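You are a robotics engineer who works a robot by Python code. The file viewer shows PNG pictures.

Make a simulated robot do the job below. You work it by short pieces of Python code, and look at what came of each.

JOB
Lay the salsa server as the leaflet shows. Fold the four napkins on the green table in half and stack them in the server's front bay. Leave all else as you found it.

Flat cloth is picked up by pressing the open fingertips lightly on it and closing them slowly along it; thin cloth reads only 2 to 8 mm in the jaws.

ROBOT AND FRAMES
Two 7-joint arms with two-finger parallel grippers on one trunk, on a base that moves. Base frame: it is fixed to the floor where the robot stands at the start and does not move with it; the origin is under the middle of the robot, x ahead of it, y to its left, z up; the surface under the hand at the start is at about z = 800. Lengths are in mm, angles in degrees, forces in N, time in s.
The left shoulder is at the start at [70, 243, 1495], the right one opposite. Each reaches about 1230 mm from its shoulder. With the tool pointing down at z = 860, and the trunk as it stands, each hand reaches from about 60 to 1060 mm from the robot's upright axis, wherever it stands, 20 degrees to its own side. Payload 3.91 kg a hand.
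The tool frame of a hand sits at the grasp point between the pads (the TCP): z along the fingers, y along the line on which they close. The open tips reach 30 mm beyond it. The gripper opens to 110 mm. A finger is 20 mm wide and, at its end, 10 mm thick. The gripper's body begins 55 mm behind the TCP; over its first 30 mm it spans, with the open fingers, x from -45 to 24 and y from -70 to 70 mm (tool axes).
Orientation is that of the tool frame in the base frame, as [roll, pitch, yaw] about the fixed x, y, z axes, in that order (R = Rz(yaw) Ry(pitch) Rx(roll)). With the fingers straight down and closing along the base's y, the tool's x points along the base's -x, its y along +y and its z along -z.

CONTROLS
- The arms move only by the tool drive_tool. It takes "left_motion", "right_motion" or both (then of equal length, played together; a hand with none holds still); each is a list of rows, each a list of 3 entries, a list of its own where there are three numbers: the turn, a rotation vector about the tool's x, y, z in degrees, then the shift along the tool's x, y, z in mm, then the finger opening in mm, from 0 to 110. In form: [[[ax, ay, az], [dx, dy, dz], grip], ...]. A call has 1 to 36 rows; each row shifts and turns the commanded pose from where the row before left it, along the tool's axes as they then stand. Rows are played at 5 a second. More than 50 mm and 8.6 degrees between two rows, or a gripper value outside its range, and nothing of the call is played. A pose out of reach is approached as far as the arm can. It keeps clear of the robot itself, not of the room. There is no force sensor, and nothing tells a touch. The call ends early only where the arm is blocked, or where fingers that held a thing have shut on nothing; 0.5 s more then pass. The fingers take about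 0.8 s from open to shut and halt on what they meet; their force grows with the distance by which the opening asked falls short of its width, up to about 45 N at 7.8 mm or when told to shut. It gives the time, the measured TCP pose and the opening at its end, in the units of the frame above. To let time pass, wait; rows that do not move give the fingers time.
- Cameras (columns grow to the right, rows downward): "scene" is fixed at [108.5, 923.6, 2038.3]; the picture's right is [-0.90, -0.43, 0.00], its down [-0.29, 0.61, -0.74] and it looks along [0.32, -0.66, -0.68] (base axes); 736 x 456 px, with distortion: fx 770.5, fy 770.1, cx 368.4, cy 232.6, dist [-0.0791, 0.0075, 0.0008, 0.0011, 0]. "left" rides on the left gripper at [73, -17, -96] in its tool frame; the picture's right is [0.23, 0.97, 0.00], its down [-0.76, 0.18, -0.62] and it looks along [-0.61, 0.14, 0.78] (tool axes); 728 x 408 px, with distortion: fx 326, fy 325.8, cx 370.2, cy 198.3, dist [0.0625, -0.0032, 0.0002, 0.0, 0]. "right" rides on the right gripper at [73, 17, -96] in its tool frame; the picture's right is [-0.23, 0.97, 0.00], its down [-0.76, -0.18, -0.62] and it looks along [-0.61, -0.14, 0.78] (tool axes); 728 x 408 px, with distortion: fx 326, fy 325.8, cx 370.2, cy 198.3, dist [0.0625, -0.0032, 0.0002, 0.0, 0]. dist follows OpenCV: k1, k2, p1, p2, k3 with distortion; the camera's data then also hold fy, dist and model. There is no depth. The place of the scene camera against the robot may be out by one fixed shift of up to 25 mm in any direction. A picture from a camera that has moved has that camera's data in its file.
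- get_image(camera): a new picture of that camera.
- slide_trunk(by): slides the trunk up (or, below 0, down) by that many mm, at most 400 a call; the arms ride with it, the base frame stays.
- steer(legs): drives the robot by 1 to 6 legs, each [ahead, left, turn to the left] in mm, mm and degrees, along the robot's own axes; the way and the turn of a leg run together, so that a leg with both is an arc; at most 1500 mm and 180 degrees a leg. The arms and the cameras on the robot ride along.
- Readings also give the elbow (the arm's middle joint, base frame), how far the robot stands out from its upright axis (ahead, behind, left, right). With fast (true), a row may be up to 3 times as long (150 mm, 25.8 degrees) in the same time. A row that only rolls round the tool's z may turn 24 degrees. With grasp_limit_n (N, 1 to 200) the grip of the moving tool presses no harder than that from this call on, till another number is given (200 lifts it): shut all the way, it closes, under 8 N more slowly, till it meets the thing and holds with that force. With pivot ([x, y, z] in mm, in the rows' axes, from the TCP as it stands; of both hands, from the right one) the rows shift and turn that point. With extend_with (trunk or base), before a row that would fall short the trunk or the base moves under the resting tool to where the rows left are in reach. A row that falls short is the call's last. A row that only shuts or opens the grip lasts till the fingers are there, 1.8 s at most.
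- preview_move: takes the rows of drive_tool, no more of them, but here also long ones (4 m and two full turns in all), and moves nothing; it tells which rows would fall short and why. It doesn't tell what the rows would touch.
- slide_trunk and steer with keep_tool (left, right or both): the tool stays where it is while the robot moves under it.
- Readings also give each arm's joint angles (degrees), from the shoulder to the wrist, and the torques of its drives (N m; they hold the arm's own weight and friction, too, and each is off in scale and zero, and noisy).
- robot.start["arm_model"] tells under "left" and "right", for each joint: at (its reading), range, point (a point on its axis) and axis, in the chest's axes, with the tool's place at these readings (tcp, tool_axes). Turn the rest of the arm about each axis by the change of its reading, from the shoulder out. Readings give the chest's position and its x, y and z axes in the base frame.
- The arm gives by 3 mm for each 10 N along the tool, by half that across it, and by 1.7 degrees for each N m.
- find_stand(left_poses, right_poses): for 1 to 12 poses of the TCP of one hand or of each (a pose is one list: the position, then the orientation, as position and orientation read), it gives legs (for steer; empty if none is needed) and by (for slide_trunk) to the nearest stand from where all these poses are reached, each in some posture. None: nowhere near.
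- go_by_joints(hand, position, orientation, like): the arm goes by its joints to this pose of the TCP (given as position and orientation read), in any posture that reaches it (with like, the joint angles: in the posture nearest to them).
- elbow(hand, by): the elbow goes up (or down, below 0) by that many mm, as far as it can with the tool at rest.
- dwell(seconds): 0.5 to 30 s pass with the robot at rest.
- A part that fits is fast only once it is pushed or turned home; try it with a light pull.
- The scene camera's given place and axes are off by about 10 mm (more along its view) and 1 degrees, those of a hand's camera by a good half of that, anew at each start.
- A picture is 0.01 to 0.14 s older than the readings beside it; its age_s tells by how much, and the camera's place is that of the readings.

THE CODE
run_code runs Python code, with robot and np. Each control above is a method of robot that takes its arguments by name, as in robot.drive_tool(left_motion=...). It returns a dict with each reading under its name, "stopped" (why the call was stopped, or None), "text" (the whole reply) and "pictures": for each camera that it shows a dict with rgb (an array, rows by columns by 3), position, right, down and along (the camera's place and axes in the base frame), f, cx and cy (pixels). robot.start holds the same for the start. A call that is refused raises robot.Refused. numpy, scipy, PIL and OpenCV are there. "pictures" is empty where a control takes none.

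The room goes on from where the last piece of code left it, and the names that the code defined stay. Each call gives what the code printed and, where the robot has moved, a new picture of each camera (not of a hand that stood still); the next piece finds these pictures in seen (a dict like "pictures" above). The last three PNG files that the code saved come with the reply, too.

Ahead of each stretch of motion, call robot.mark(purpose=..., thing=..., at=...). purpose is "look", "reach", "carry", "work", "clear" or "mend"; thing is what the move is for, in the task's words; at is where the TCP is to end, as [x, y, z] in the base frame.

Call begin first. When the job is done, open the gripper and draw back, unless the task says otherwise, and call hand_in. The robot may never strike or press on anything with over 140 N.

Request:
begin()

```text
The code runs in /workdir/runs/start0.
t: 0.0
left_position: [767.2, 194.9, 960.0]
left_orientation: [-179.9, -0.1, 180.0]
left_finger_gap: 109.9
left_joint angles: [39.7, 34.2, -54.1, 92.7, 50.4, -92.9, 44.2]
left_joint torques: [38.76, 9.49, 13.71, 10.04, -0.02, -0.15, -0.03]
left_elbow: [383.0, 522.0, 1152.0]
right_position: [355.5, -265.3, 964.0]
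right_orientation: [-179.9, 0.0, 179.9]
right_finger_gap: 109.9
right_joint angles: [-24.8, 5.2, 0.9, 138.5, 5.5, -113.3, 3.6]
right_joint torques: [-1.04, 2.75, 0.94, 23.66, -0.25, 0.2, 0.08]
right_elbow: [-122.0, -292.0, 991.0]
trunk travel left (down, up): [-940.0, 0.0]
robot x, y, heading: [0.4, 1.0, 0.0]
stands out: [820.0, 270.0, 620.0, 350.0]
chest position: [8.0, 1.5, 1494.3]
chest axes: [[1.0, 0.0, -0.0054], [0.0, 1.0, -0.001], [0.0054, 0.001, 1.0]]
at 0 s; pictures: scene, right, left
```

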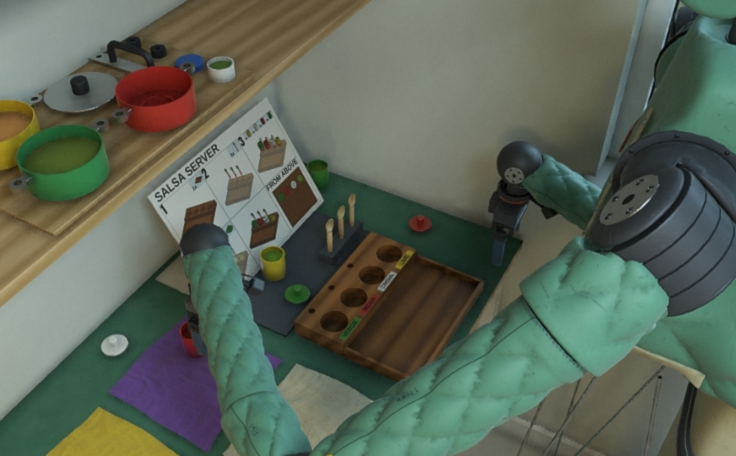

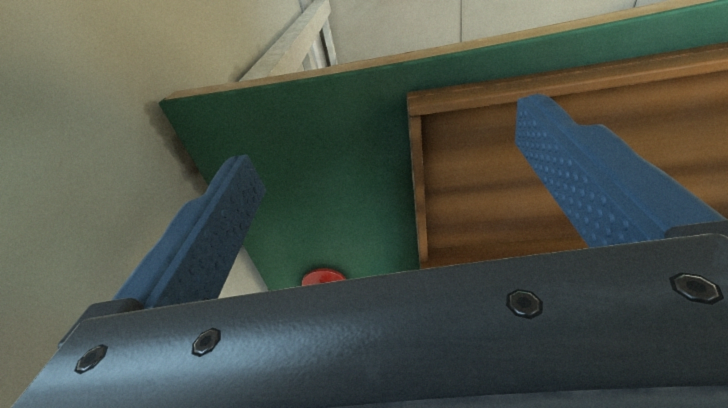

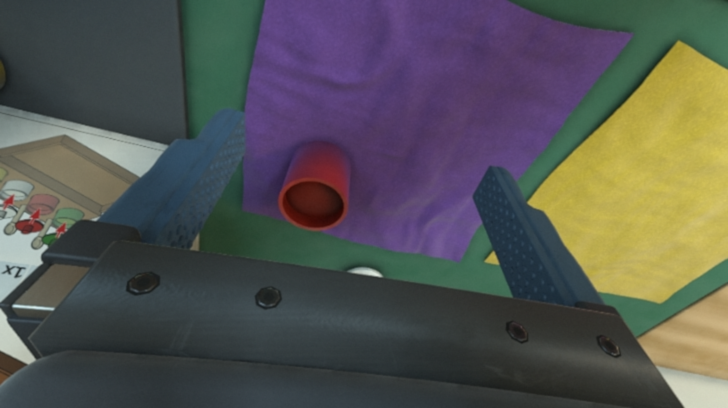

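```python
import numpy as np, cv2, os
from PIL import Image
print(os.getcwd())
s=robot.start
print(s.keys())
print(s['text'] if 'text' in s else '')
for k,v in s['pictures'].items():
    print(k,{a:b for a,b in v.items() if a!='rgb'})
print(s['arm_model'])
def save(img,name,box=None,z=1):
    im=Image.fromarray(img)
    if box: im=im.crop(box)
    if z!=1: im=im.resize((int(im.width*z),int(im.height*z)),Image.LANCZOS)
    im.save(name)
sc=s['pictures']['scene']['rgb']
save(sc,'a.png',(130,80,350,280),5)
save(sc,'b.png',(230,150,510,400),4)
save(sc,'c.png',None,2)
```

```text
/workdir/runs/start0
dict_keys(['stopped', 'text', 't', 'left_position', 'left_orientation', 'left_finger_gap', 'left_joint angles', 'left_joint torques', 'left_elbow', 'right_position', 'right_orientation', 'right_finger_gap', 'right_joint angles', 'right_joint torques', 'right_elbow', 'trunk travel left (down, up)', 'robot x, y, heading', 'stands out', 'chest position', 'chest axes', 'pictures', 'arm_model'])
t: 0.0
left_position: [767.2, 194.9, 960.0]
left_orientation: [-179.9, -0.1, 180.0]
left_finger_gap: 109.9
left_joint angles: [39.7, 34.2, -54.1, 92.7, 50.4, -92.9, 44.2]
left_joint torques: [38.76, 9.49, 13.71, 10.04, -0.02, -0.15, -0.03]
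left_elbow: [383.0, 522.0, 1152.0]
right_position: [355.5, -265.3, 964.0]
right_orientation: [-179.9, 0.0, 179.9]
right_finger_gap: 109.9
right_joint angles: [-24.8, 5.2, 0.9, 138.5, 5.5, -113.3, 3.6]
right_joint torques: [-1.04, 2.75, 0.94, 23.66, -0.25, 0.2, 0.08]
right_elbow: [-122.0, -292.0, 991.0]
trunk travel left (down, up): [-940.0, 0.0]
robot x, y, heading: [0.4, 1.0, 0.0]
stands out: [820.0, 270.0, 620.0, 350.0]
chest position: [8.0, 1.5, 1494.3]
chest axes: [[1.0, 0.0, -0.0054], [0.0, 1.0, -0.001], [0.0054, 0.001, 1.0]]
scene {'position': array([ 108.5,  923.6, 2038.3]), 'right': array([-0.9018, -0.4321,  0.    ]), 'down': array([-0.2923,  0.61  , -0.7365]), 'along': array([ 0.3183, -0.6642, -0.6764]), 'f': 770.5, 'cx': 368.4, 'cy': 232.6, 'fy': 770.1, 'dist': array([-0.0791,  0.0075,  0.0008,  0.0011,  0.    ]), 'model': 'radial', 'age_s': 0.098}
right {'position': array([ 282.8, -247.9, 1059.2]), 'right': array([ 0.2289,  0.9734, -0.0011]), 'down': array([ 0.7617, -0.1784,  0.6228]), 'along': array([ 0.6061, -0.1434, -0.7823]), 'f': 326.0, 'cx': 370.2, 'cy': 198.3, 'fy': 325.8, 'dist': array([ 0.0625, -0.0032,  0.0002,  0.    ,  0.    ]), 'model': 'radial', 'age_s': 0.047}
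left {'position': array([ 695.2,  177.9, 1055.9]), 'right': array([-0.2267,  0.974 , -0.    ]), 'down': array([0.7628, 0.1775, 0.6218]), 'along': array([ 0.6056,  0.1409, -0.7832]), 'f': 326.0, 'cx': 370.2, 'cy': 198.3, 'fy': 325.8, 'dist': array([ 0.0625, -0.0032,  0.0002,  0.    ,  0.    ]), 'model': 'radial', 'age_s': 0.045}
{'left': {'at': [39.67, 34.22, -54.12, 92.74, 50.39, -92.93, 44.2], 'range': [[-66.0, 170.0], [-23.0, 147.0], [-147.0, 147.0], [2.0, 144.0], [-164.0, 164.0], [-115.0, 115.0], [-172.0, 172.0]], 'point': [[62.0, 154.3, 1.2], [62.0, 241.0, 1.3], [148.1, 332.3, -101.4], [376.8, 520.6, -340.1], [512.1, 429.1, -354.4], [755.1, 192.7, -335.0], [755.6, 192.8, -390.0]], 'axis': [[0.0, -1.0, -0.001], [0.7663, -0.0007, 0.6425], [-0.5313, -0.563, 0.6331], [-0.4091, -0.4839, -0.7736], [-0.7156, 0.6961, -0.057], [-0.697, -0.7171, -0.0071], [-0.0091, -0.001, 1.0]], 'slides': [False, False, False, False, False, False, False], 'tcp': [756.8, 192.9, -525.0], 'tool_axes': [[-1.0, -0.0002, -0.0091], [-0.0002, 1.0, 0.001], [0.0091, 0.001, -1.0]]}, 'right': {'at': [-24.81, 5.2, 0.91, 138.49, 5.52, -113.28, 3.63], 'range': [[-66.0, 170.0], [-23.0, 147.0], [-147.0, 147.0], [2.0, 144.0], [-164.0, 164.0], [-115.0, 115.0], [-172.0, 172.0]], 'point': [[62.0, -157.4, 0.9], [62.0, -244.0, 0.8], [-5.1, -258.6, -146.2], [-127.6, -293.2, -504.6], [33.3, -286.7, -473.8], [343.1, -267.4, -336.4], [343.7, -267.3, -391.4]], 'axis': [[0.0, -1.0, -0.001], [-0.9099, -0.0004, 0.4148], [-0.4131, -0.0898, -0.9063], [0.0231, -0.9958, 0.0881], [0.9127, 0.057, 0.4047], [0.0622, -0.9981, 0.0002], [0.0103, 0.0005, -0.9999]], 'slides': [False, False, False, False, False, False, False], 'tcp': [345.1, -267.3, -526.4], 'tool_axes': [[-0.9999, 0.001, -0.0103], [0.001, 1.0, 0.0005], [0.0103, 0.0005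, -0.9999]]}}
at 0 s; pictures: a.png, b.png, c.png
```

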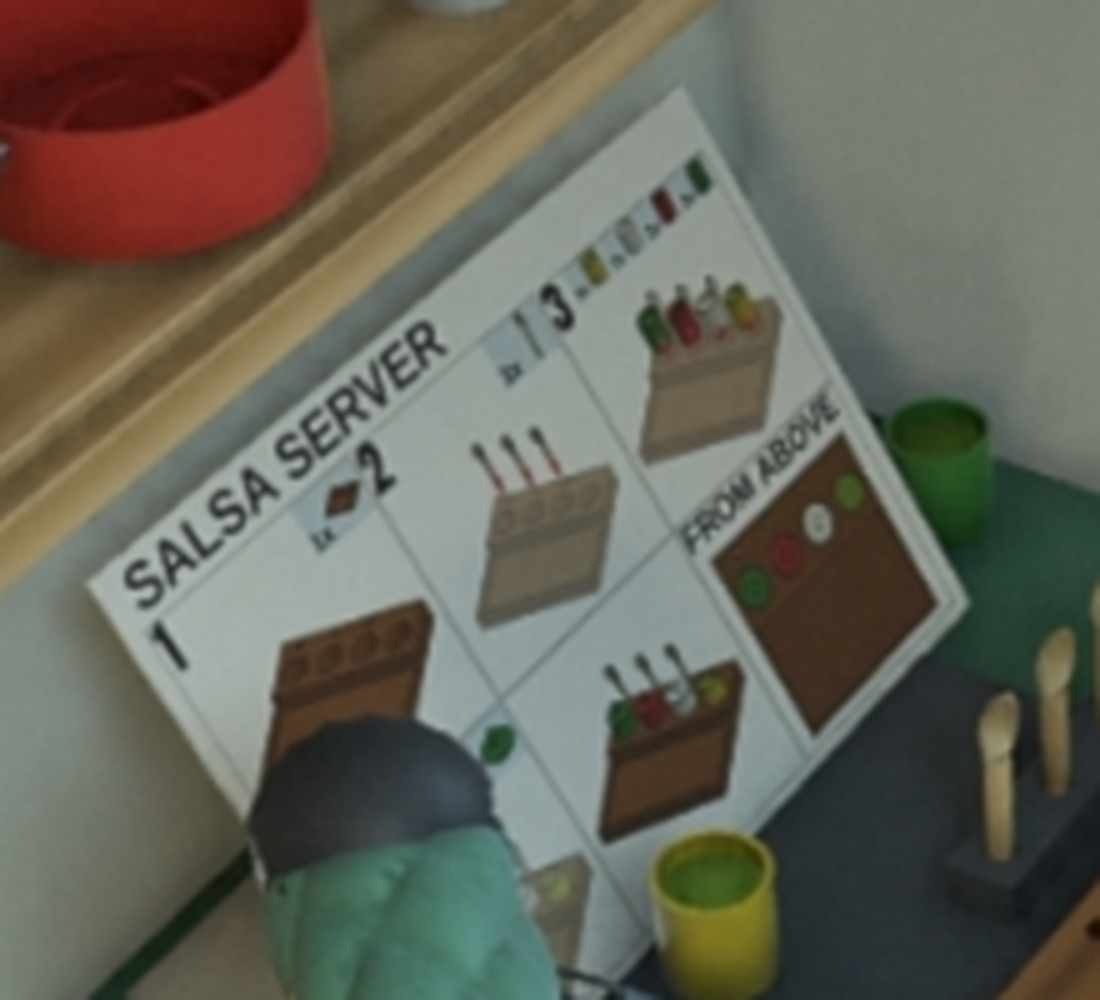

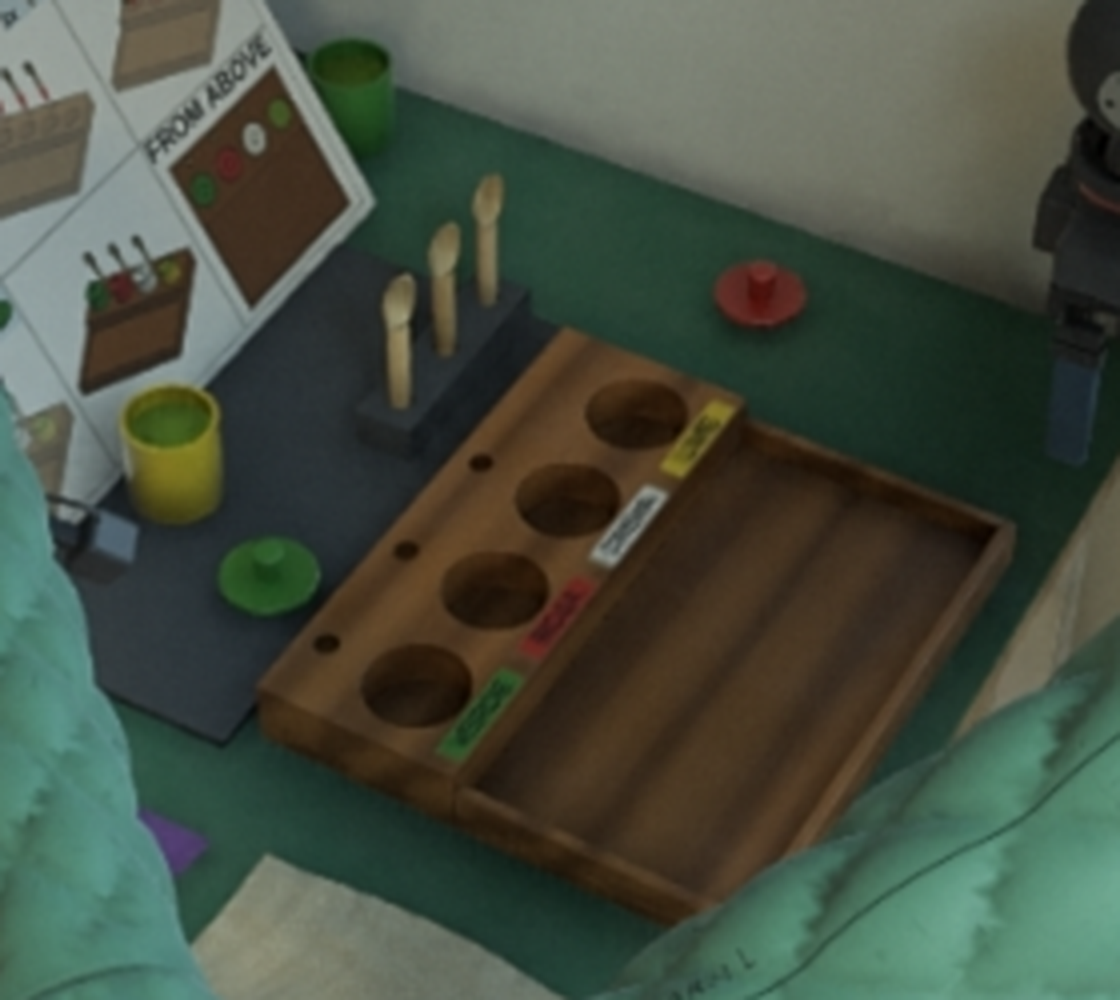

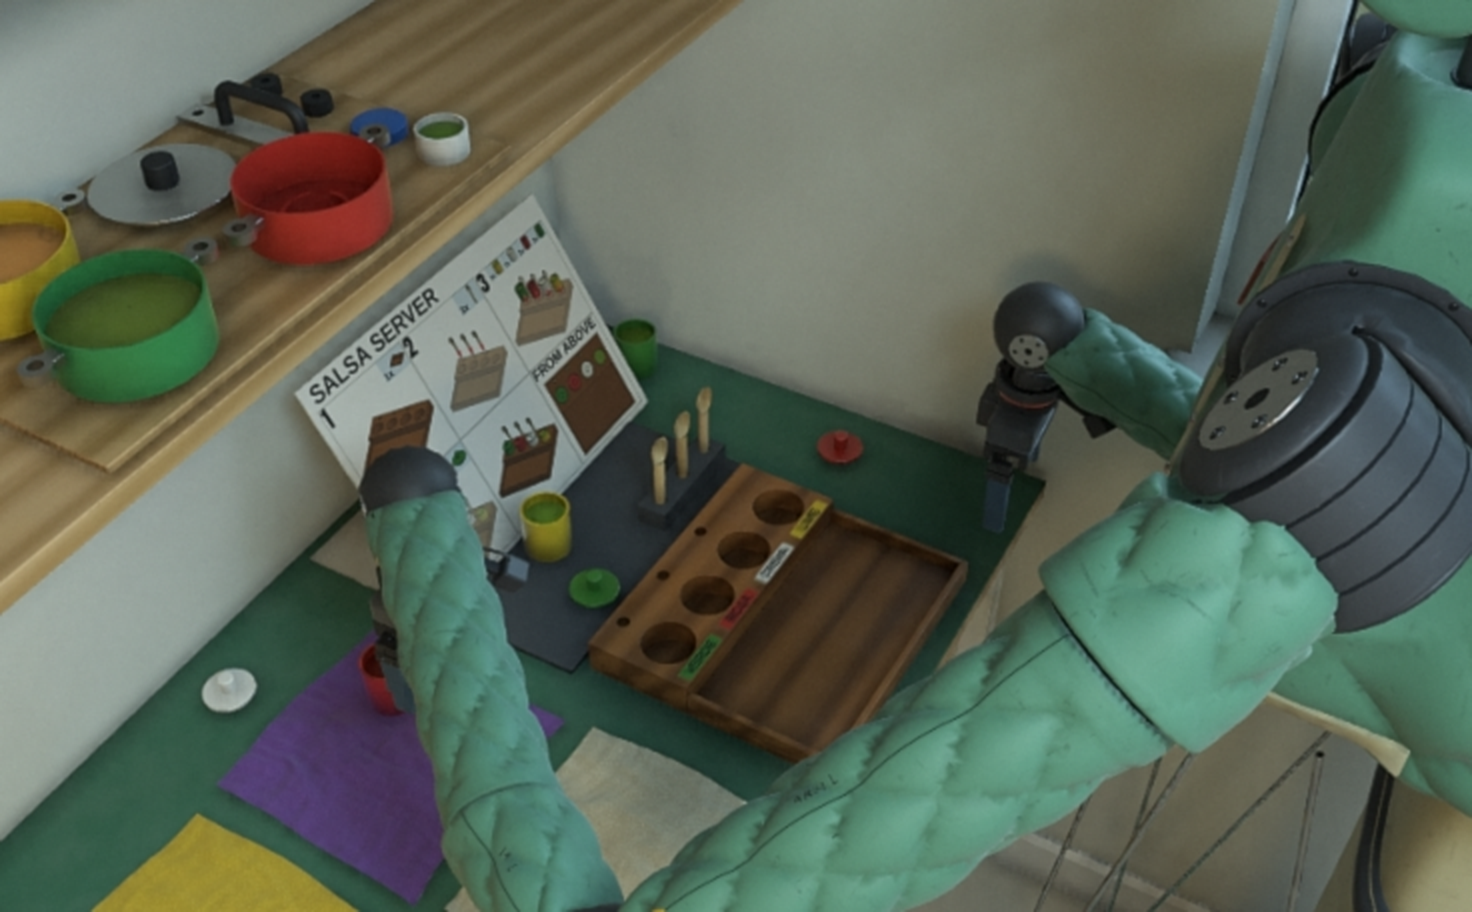

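```python
from scipy.spatial.transform import Rotation as Rot
def ray(c,u,v):
    K=np.array([[c['f'],0,c['cx']],[0,c.get('fy',c['f']),c['cy']],[0,0,1]])
    p=cv2.undistortPointsIter(np.array([[[u,v]]],float),K,np.array(c['dist'],float),None,None,(cv2.TERM_CRITERIA_COUNT|cv2.TERM_CRITERIA_EPS,50,1e-9))[0,0]
    d=p[0]*np.array(c['right'])+p[1]*np.array(c['down'])+np.array(c['along'])
    return np.array(c['position'],float),d/np.linalg.norm(d)
def hit(c,u,v,z=800):
    o,d=ray(c,u,v); return o+d*(z-o[2])/d[2]
def proj(c,P):
    P=np.atleast_2d(np.array(P,float))-np.array(c['position'])
    X=P@np.array(c['right']);Y=P@np.array(c['down']);Z=P@np.array(c['along'])
    x=X/Z;y=Y/Z;k1,k2,p1,p2,k3=c['dist'];r2=x*x+y*y
    f=1+k1*r2+k2*r2*r2+k3*r2**3
    xd=x*f+2*p1*x*y+p2*(r2+2*x*x);yd=y*f+p1*(r2+2*y*y)+2*p2*x*y
    return np.stack([c['f']*xd+c['cx'],c.get('fy',c['f'])*yd+c['cy']],1)
def tri(obs):
    A=np.zeros((3,3));b=np.zeros(3);rs=[]
    for c,u,v in obs:
        o,d=ray(c,u,v);M=np.eye(3)-np.outer(d,d);A+=M;b+=M@o;rs.append((o,M))
    p=np.linalg.solve(A,b)
    return p,[round(float(np.linalg.norm(M@(p-o))),1) for o,M in rs]
def ortho(c,x0,x1,y0,y1,z=800,s=2,grid=50):
    # picture up = +x, picture left = +y
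    xs=np.arange(x1,x0,-1/s);ys=np.arange(y1,y0,-1/s)
    X,Y=np.meshgrid(xs,ys,indexing='ij')
    P=np.stack([X.ravel(),Y.ravel(),np.full(X.size,z)],1)
    uv=proj(c,P)
    Z=(P-np.array(c['position']))@np.array(c['along'])
    rr=np.linalg.norm(np.cross(P-np.array(c['position']),np.array(c['along'])),axis=1)/np.maximum(Z,1e-6)
    uv[(Z<=0)|(rr>1.8)]=-10
    m=uv.reshape(X.shape+(2,)).astype(np.float32)
    im=cv2.remap(c['rgb'],m[...,0],m[...,1],cv2.INTER_CUBIC).copy()
    if grid:
        ov=im.copy()
        for x in range(int(np.ceil(x0/grid))*grid,int(x1)+1,grid):
            r=int(round((x1-x)*s));cv2.line(ov,(0,r),(im.shape[1],r),(255,255,255),1)
        for y in range(int(np.ceil(y0/grid))*grid,int(y1)+1,grid):
            r=int(round((y1-y)*s));cv2.line(ov,(r,0),(r,im.shape[0]),(255,255,255),1)
        im=cv2.addWeighted(im,0.75,ov,0.25,0)
        for x in range(int(np.ceil(x0/grid))*grid,int(x1)+1,grid):
            r=int(round((x1-x)*s));cv2.putText(im,str(x),(2,r-2),0,0.4,(0,255,255),1)
        for y in range(int(np.ceil(y0/grid))*grid,int(y1)+1,grid):
            r=int(round((y1-y)*s));cv2.putText(im,str(y),(r+2,12),0,0.4,(0,255,255),1)
    return im
np.set_printoptions(precision=1,suppress=True)
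P0=s['pictures']
save(ortho(P0['scene'],200,1150,-500,800,800,1.1),'a.png')
save(ortho(P0['left'],550,1150,-200,800,800,1.3),'b.png')
save(ortho(P0['right'],200,700,-500,200,800,1.5),'c.png')
```

```text
at 0 s; pictures: a.png, b.png, c.png
```

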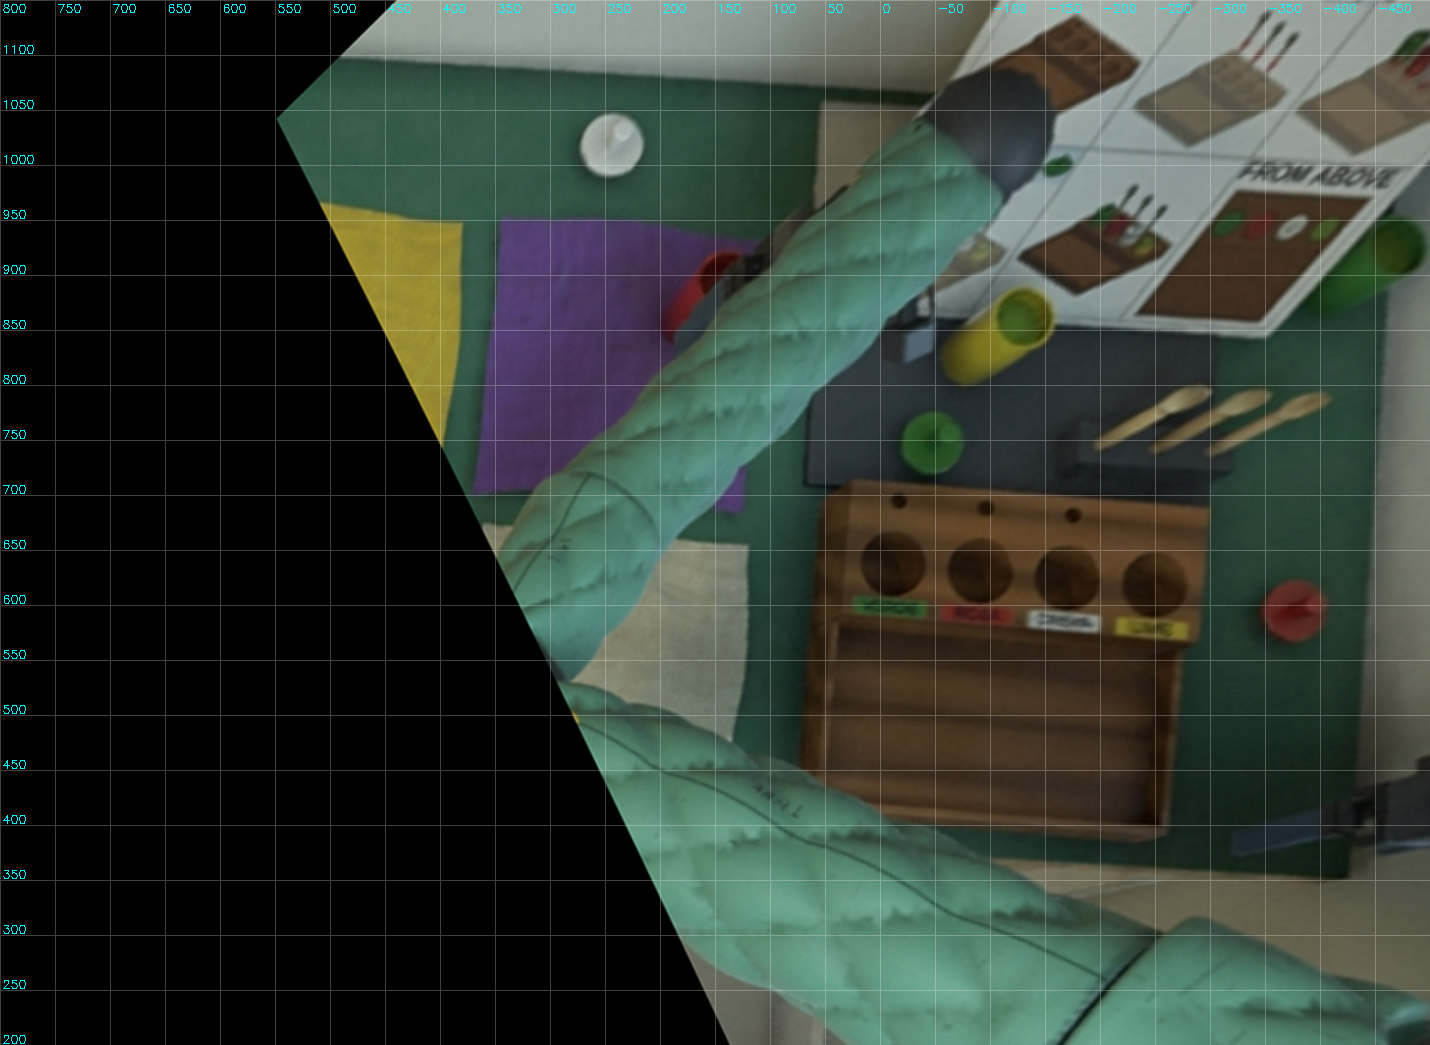

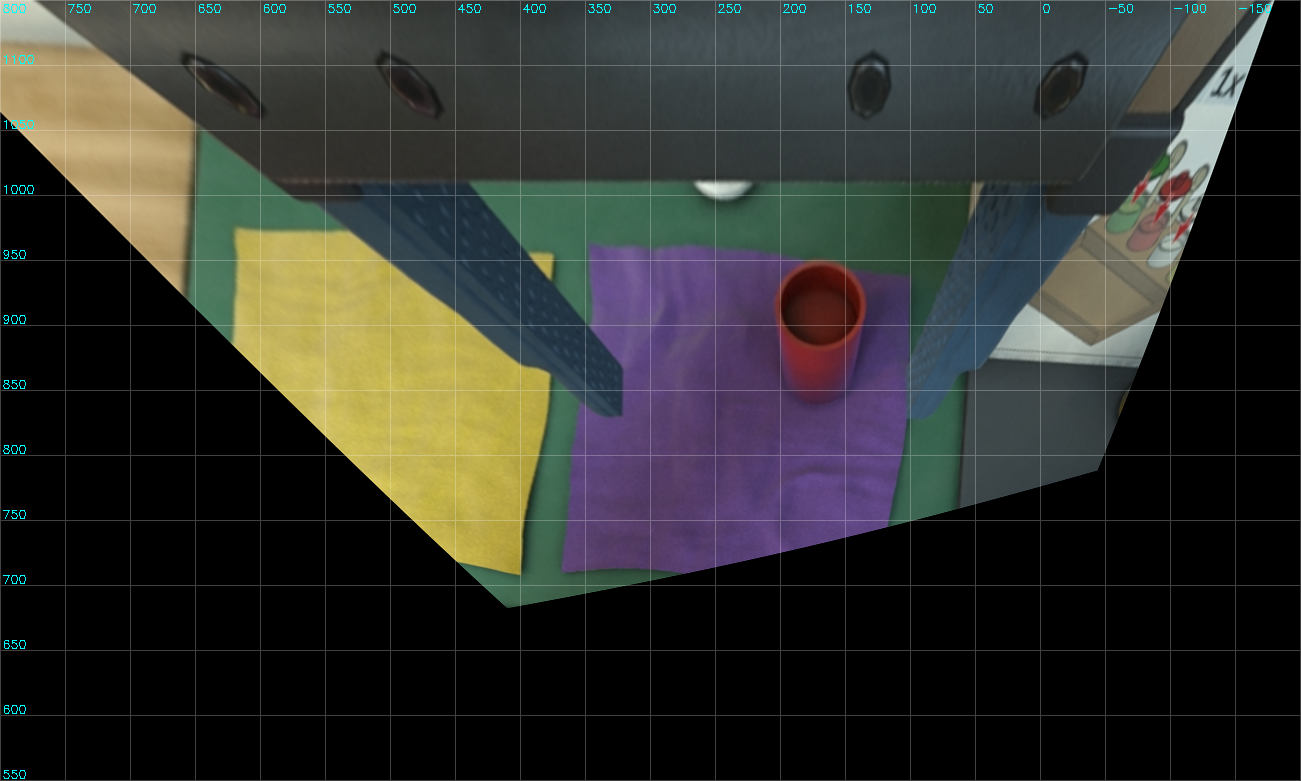

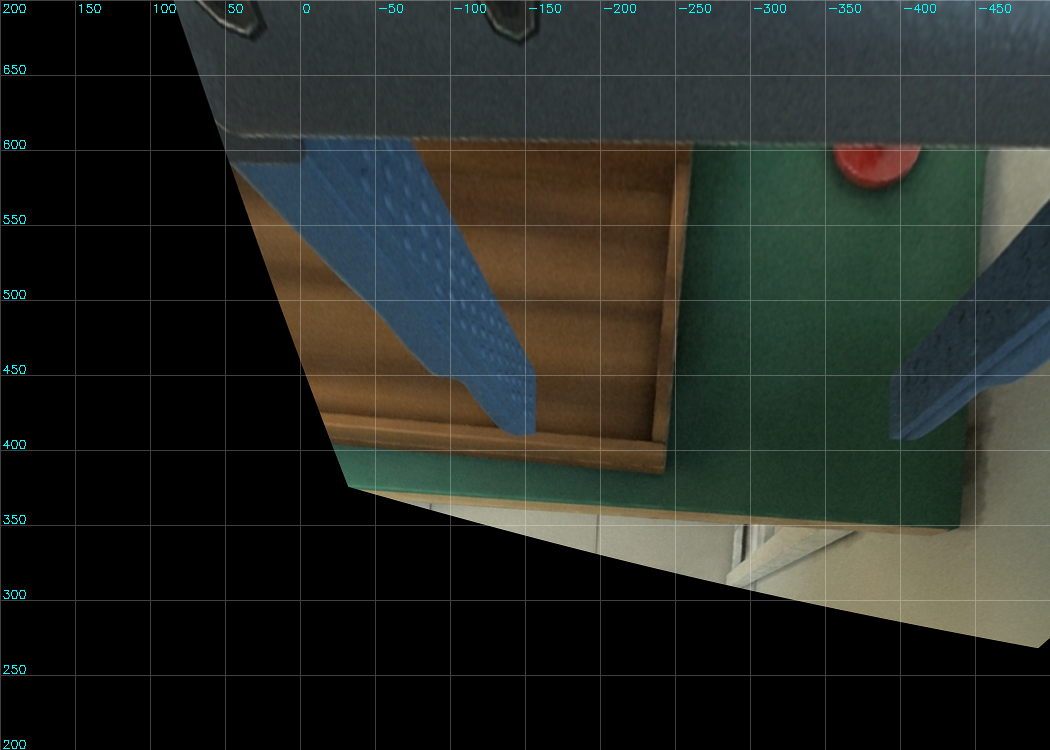

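```python
c=P0['scene']
def hitplane(c,u,v,n,p):
    o,d=ray(c,u,v);n=np.array(n,float);return o+d*((np.array(p)-o)@n)/(d@n)
a=hit(c,0,419);b=hit(c,160,270);print('wall foot',a,b)
t=(a-b);t/=np.linalg.norm(t);n=np.array([t[1],-t[0],0]);print(t,n,np.degrees(np.arctan2(-t[0],t[1])))
for uv in [(187,0),(100,53),(0,118)]:
    print('shelf back',hitplane(c,*uv,n,a))
for z in (1200,1250,1300,1350,1400):
    print(z,hit(c,0,285,z),hit(c,350,0,z),hit(c,0,305,z-30))
save(sc,'a.png',(0,0,260,220),5)
L=P0['left']['rgb']
save(np.ascontiguousarray(L[::-1,::-1]),'b.png',(728-200,408-400,728,408-50),4)
# leaflet plane
br=hit(c,323.5,200.5,803);bl=hit(c,262,262,803);print(br,bl)
for z in (950,1000,1050,1100):
    print(z,hit(c,266.5,97.5,z),hit(c,147.5,196.5,z))
```

```text
wall foot [1100.4  489.2  800. ] [1063.9   25.3  800. ]
[0.1 1.  0. ] [ 1.  -0.1  0. ] -4.491996856662826
shelf back [1046.1 -201.8 1359.6]
shelf back [1064.8   36.3 1359.3]
shelf back [1082.5  262.2 1354.6]
1200 [ 959.2  449.8 1200. ] [ 904.1 -632.9 1200. ] [ 957.8  464.6 1170. ]
1250 [ 908.5  478.1 1250. ] [ 856.7 -540.1 1250. ] [ 908.9  491.  1220. ]
1300 [ 857.8  506.3 1300. ] [ 809.2 -447.3 1300. ] [ 860.   517.4 1270. ]
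1350 [ 807.   534.6 1350. ] [ 761.7 -354.4 1350. ] [ 811.1  543.9 1320. ]
1400 [ 756.3  562.8 1400. ] [ 714.3 -261.6 1400. ] [ 762.2  570.3 1370. ]
[ 841.4 -347.6  803. ] [865.8 -95.2 803. ]
950 [1083.4 -498.6  950. ] [1113.9  -40.2  950. ]
1000 [1038.6 -433.3 1000. ] [1067.7    4.  1000. ]
1050 [ 993.9 -367.9 1050. ] [1021.5   48.3 1050. ]
1100 [ 949.1 -302.6 1100. ] [ 975.3   92.6 1100. ]
at 0 s; pictures: a.png, b.png
```

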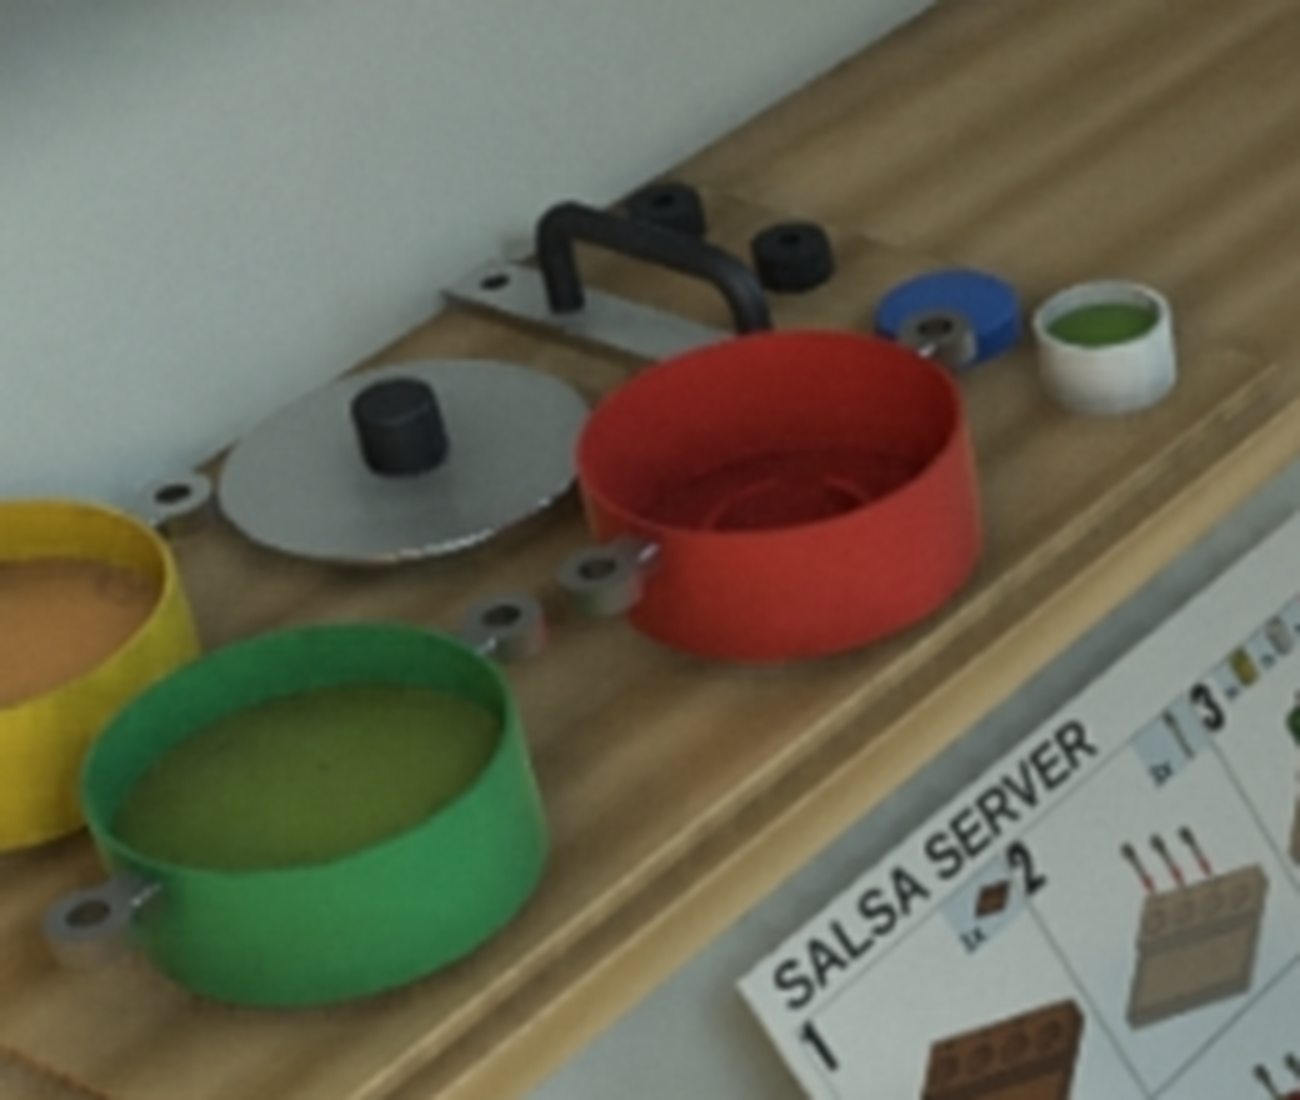

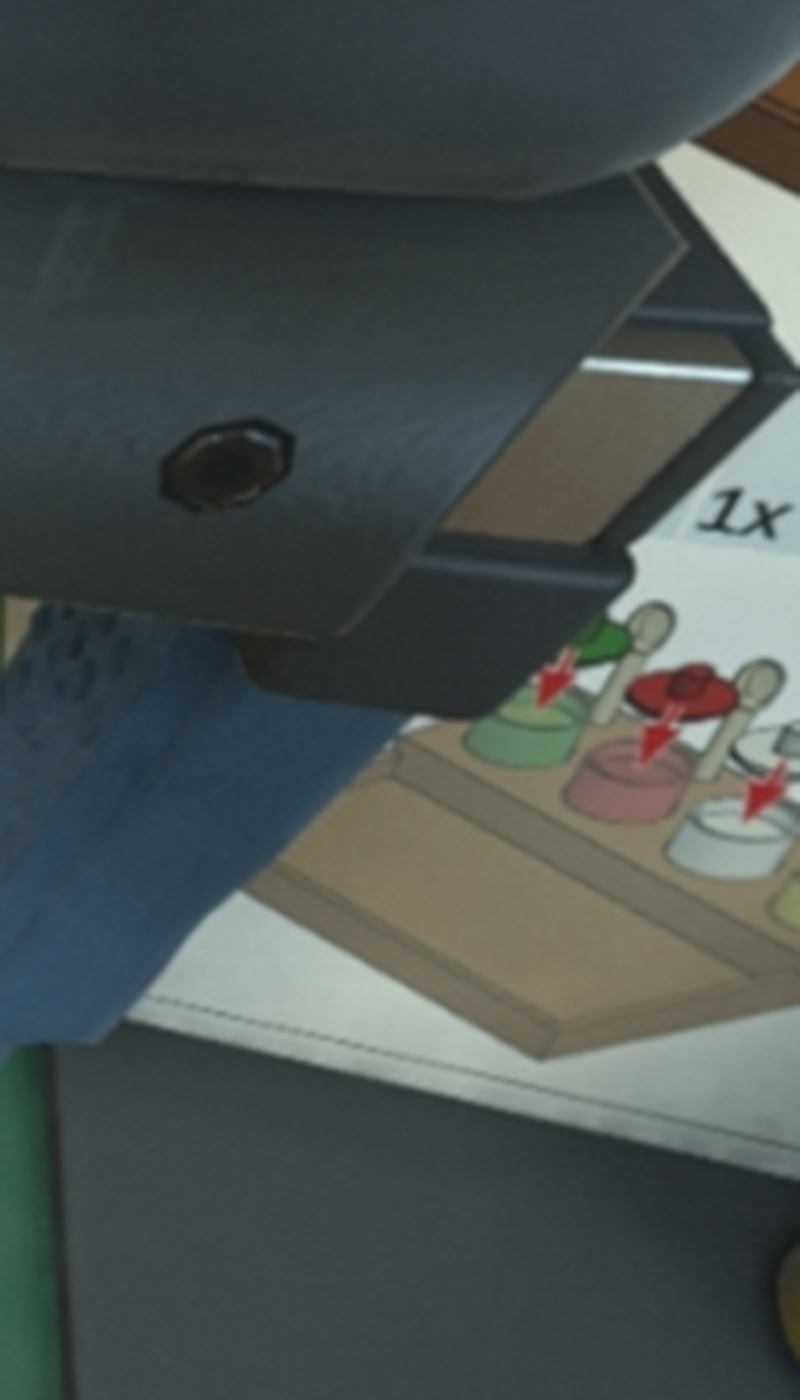

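```python
from scipy.spatial.transform import Slerp
R0=np.diag([-1.,1,-1])
def Rd(yaw=0,tilt=0,side=0):
    # tilt>0: fingers lean forward (along the yawed +x); side: about the yawed x
    return Rot.from_euler('z',yaw,degrees=True).as_matrix()@Rot.from_euler('x',side,degrees=True).as_matrix()@Rot.from_euler('y',-tilt,degrees=True).as_matrix()@R0
def eul(R): return Rot.from_matrix(R).as_euler('xyz',degrees=True)
last=s
def meas(h,r=None):
    r=r or last
    return np.array(r[h+'_position'],float),Rot.from_euler('xyz',r[h+'_orientation'],degrees=True).as_matrix()
cmd={h:[*meas(h),110.] for h in('left','right')}
def rows_from(p,R,poses):
    out=[]
    for q,Q,g in poses:
        rv=Rot.from_matrix(R.T@Q).as_rotvec(degrees=True);d=R.T@(q-p)
        out.append([[round(float(x),3) for x in rv],[round(float(x),3) for x in d],float(round(g,2))]);p,R=q,Q
    return out
def path(start,wps,v=40,w=7,blend=25,acc=2.0,n=None):
    # wps: list of (pos,R or None,grip or None[,vmax]); rounded corners, eased ends; returns poses at 5 Hz
    P=[np.array(start[0],float)];Rs=[start[1]];G=[start[2]];V=[]
    for wp in wps:
        P.append(np.array(wp[0],float) if wp[0] is not None else P[-1]);Rs.append(wp[1] if wp[1] is not None else Rs[-1]);G.append(wp[2] if len(wp)>2 and wp[2] is not None else G[-1]);V.append(wp[3] if len(wp)>3 else v)
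    m=len(P)-1
    L=[np.linalg.norm(P[i+1]-P[i]) for i in range(m)]
    A=[np.degrees(Rot.from_matrix(Rs[i].T@Rs[i+1]).magnitude()) for i in range(m)]
    T=[max(L[i]/V[i],A[i]/w,0.3) for i in range(m)]
    K=np.concatenate([[0],np.cumsum(T)])
    sl=Slerp(K,Rot.from_matrix(Rs))
    bt=[0]+[min(T[i-1]*0.5,T[i]*0.5,blend/max(L[i-1]/T[i-1],1e-6),blend/max(L[i]/T[i],1e-6)) for i in range(1,m)]+[0]
    def lin(t): return np.array([np.interp(t,K,[p[j] for p in P]) for j in range(3)])
    def pos(t):
        for i in range(1,m):
            if bt[i]>0 and abs(t-K[i])<bt[i]:
                u=(t-K[i]+bt[i])/(2*bt[i]);return (1-u)**2*lin(K[i]-bt[i])+2*u*(1-u)*P[i]+u*u*lin(K[i]+bt[i])
        return lin(t)
    tot=K[-1];a=min(acc,tot);N=int(np.ceil(tot+a-1e-6))
    if n: N=max(N,n)
    out=[]
    for k in range(1,N+1):
        t=k/N*(tot+a)
        if t<a: x=t*t/(2*a)
        elif t>tot: x=tot-(tot+a-t)**2/(2*a)
        else: x=t-a/2
        x=min(max(x,0),tot)
        out.append((pos(x),sl(x).as_matrix(),float(np.interp(x,K,G))))
    return out
pr=path(cmd['right'],[((600,-220,1030),Rd(-3),110)])
r=robot.preview_move(right_motion=rows_from(*cmd['right'][:2],pr));print(r['text']);print(r.keys())
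pl=path(cmd['left'],[((420,380,1120),Rd(0),110)])
r=robot.preview_move(left_motion=rows_from(*cmd['left'][:2],pl));print(r['text'])
print([x for x in dir(robot) if not x.startswith('_')])
for nm,uv,z in [('green cup base',(319,183),800),('green rim',(317.5,166),865),('yellow base',(274,273),803),('yellow rim',(273,253.5),868),('spoon1',(330,251.5),830),('spoon2',(341.5,238),830),('spoon3',(352,226),830),('hole1',(311.5,311),840),('hole2',(331.5,287.5),840),('hole3',(350,265.5),840)]:
    print(nm,hit(c,*uv,z))
```

```text
every row is in reach
dict_keys(['stopped', 'text', 'every row is in reach', 'pictures'])
every row is in reach
['Refused', 'start']
green cup base [ 886.3 -407.   800. ]
green rim [ 880.9 -394.9  865. ]
yellow base [823.  -76.8 803. ]
yellow rim [818.  -74.7 868. ]
spoon1 [ 728.  -168.5  830. ]
spoon2 [ 725.  -219.6  830. ]
spoon3 [ 721.6 -266.9  830. ]
hole1 [674.9  14.6 840. ]
hole2 [668.5 -62.7 840. ]
hole3 [ 662.7 -139.2  840. ]
at 0 s; pictures: scene
```

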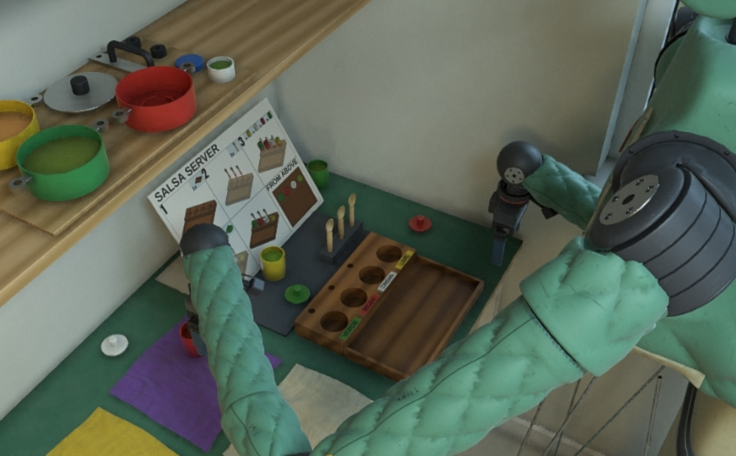

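```python
def status(r):
    print('t',r.get('t'),'stopped',r['stopped'])
    for h in('left','right'):
        p,R=meas(h,r)
        print(h,p,'err',p-cmd[h][0],'rot',round(np.degrees(Rot.from_matrix(cmd[h][1].T@R).magnitude()),1),'gap',r[h+'_finger_gap'],'elbow',r[h+'_elbow'],'j',r[h+'_joint angles'])
    print('out',r['stands out'],'trunk',r['trunk travel left (down, up)'],'base',r['robot x, y, heading'])
def play(left=None,right=None,quiet=False,**kw):
    global last
    n=max(len(left or []),len(right or []))
    seq={h:(p+[p[-1]]*(n-len(p))) for h,p in(('left',left),('right',right)) if p}
    for i in range(0,n,36):
        a={h+'_motion':rows_from(*cmd[h][:2],p[i:i+36]) for h,p in seq.items()}
        r=robot.drive_tool(**a,**kw);last=r
        for h,p in seq.items(): cmd[h]=list(p[i:i+36][-1])
        if r['stopped']:
            print(r['text'])
            for h in seq: cmd[h][0],cmd[h][1]=meas(h,r)
            break
    if not quiet: status(r)
    return r
pr=path(cmd['right'],[((520,-215,985),Rd(-3,20),110)],n=11)
pl=path(cmd['left'],[((440,460,1050),Rd(-12),110)],v=46)
print(len(pr),len(pl))
pr=path(cmd['right'],[((520,-215,985),Rd(-3,20),110)],n=len(pl))
robot.mark(purpose='look',thing='white cup, napkins and leaflet (hidden by the left arm); spoons',at=[440,460,1050])
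r=play(left=pl,right=pr);print(r['text']);print(r['pictures'].keys())
```

```text
11 12
t 3.7 stopped None
left [ 438.1  458.3 1051.8] err [-1.9 -1.7  1.8] rot 0.2 gap 109.9 elbow [109.0, 781.0, 1443.0] j [13.5, 86.5, -46.8, 132.5, 63.2, -68.5, 37.5]
right [ 518.6 -216.1  986.1] err [-1.4 -1.1  1.1] rot 0.0 gap 109.9 elbow [-4.0, -261.0, 958.0] j [-11.7, 2.2, -4.6, 130.7, -1.3, -98.8, 7.7]
out [540.0, 270.0, 870.0, 320.0] trunk [-940.0, 0.0] base [0.4, 1.0, 0.0]
t: 3.7
left_position: [438.1, 458.3, 1051.8]
left_orientation: [-180.0, 0.2, 168.0]
left_finger_gap: 109.9
left_joint angles: [13.5, 86.5, -46.8, 132.5, 63.2, -68.5, 37.5]
left_joint torques: [14.38, 34.73, 12.4, 5.48, -0.11, -0.19, 0.01]
left_elbow: [109.0, 781.0, 1443.0]
right_position: [518.6, -216.1, 986.1]
right_orientation: [180.0, 20.0, 177.0]
right_finger_gap: 109.9
right_joint angles: [-11.7, 2.2, -4.6, 130.7, -1.3, -98.8, 7.7]
right_joint torques: [6.27, -0.27, -0.2, 23.06, -0.41, 0.48, 0.11]
right_elbow: [-4.0, -261.0, 958.0]
left joints allow a turn about the tool's z of: [210.0, -130.0]
right joints allow a turn about the tool's z of: [10.0, -290.0]
trunk travel left (down, up): [-940.0, 0.0]
robot x, y, heading: [0.4, 1.0, 0.0]
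stands out: [540.0, 270.0, 870.0, 320.0]
chest position: [5.6, 5.2, 1494.4]
chest axes: [[1.0, 0.0, -0.0038], [0.0, 1.0, -0.0035], [0.0038, 0.0035, 1.0]]
dict_keys([])
at 4 s; pictures: scene, right, left
```

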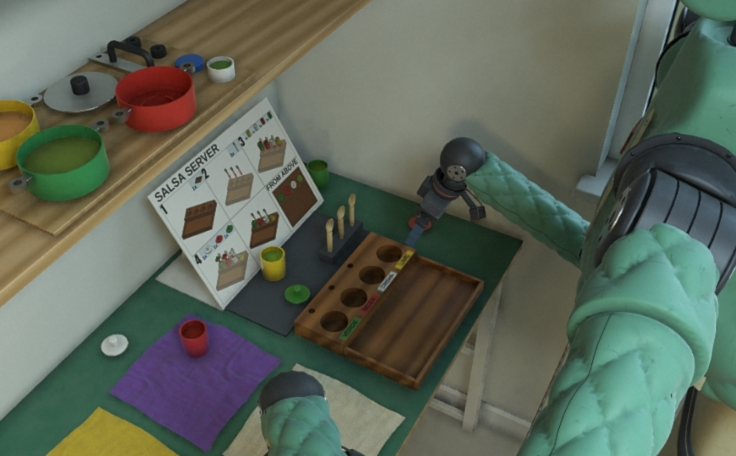

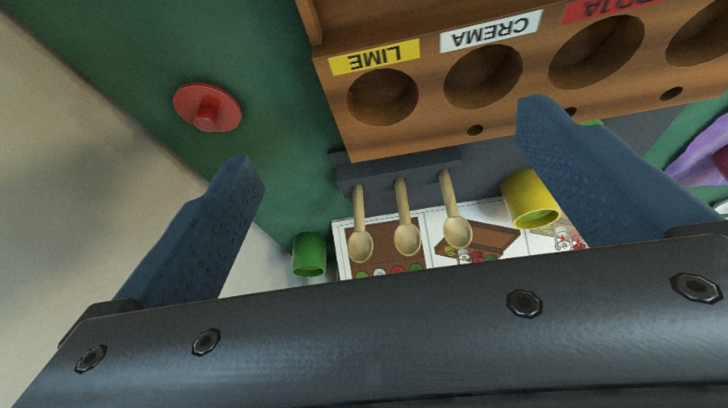

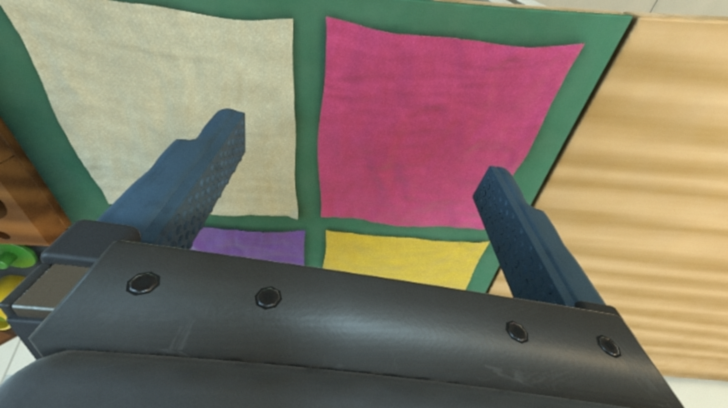

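```python
P1=dict(seen);print(P1.keys())
def up(c): return np.ascontiguousarray(c['rgb'][::-1,::-1])
def zoom(c,name,box,z=4,flip=False,step=10,gain=1.0):
    x0,y0,x1,y1=box
    im=c['rgb'][y0:y1,x0:x1]
    im=cv2.resize(im,None,fx=z,fy=z,interpolation=cv2.INTER_CUBIC)
    if gain!=1: im=(255*(im/255.)**(1/gain)).astype(np.uint8)
    if flip: im=np.ascontiguousarray(im[::-1,::-1])
    H,W=im.shape[:2]
    if step:
        for x in range((x0//step+1)*step,x1,step):
            X=int((x-x0+.5)*z);X=W-1-X if flip else X
            cv2.line(im,(X,0),(X,6),(0,255,255),1);cv2.putText(im,str(x),(X-10,17),0,0.35,(0,255,255),1)
        for y in range((y0//step+1)*step,y1,step):
            Y=int((y-y0+.5)*z);Y=H-1-Y if flip else Y
            cv2.line(im,(0,Y),(6,Y),(0,255,255),1);cv2.putText(im,str(y),(8,Y+4),0,0.35,(0,255,255),1)
    Image.fromarray(im).save(name)
zoom(P1['right'],'a.png',(260,130,610,300),4,True,gain=1.3)
c=P1['scene']
src=np.float32([[147.5,196.5],[266.5,97.5],[323.5,200.5],[222.5,309]])
H=cv2.getPerspectiveTransform(src,np.float32([[20,20],[1320,20],[1320,940],[20,940]]))
save(cv2.warpPerspective(c['rgb'],H,(1340,960),flags=cv2.INTER_LANCZOS4),'b.png')
save(ortho(P1['left'],350,1150,-100,1100,800,1.2),'c.png')
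```

```text
dict_keys(['scene', 'right', 'left'])
at 4 s; pictures: a.png, b.png, c.png
```

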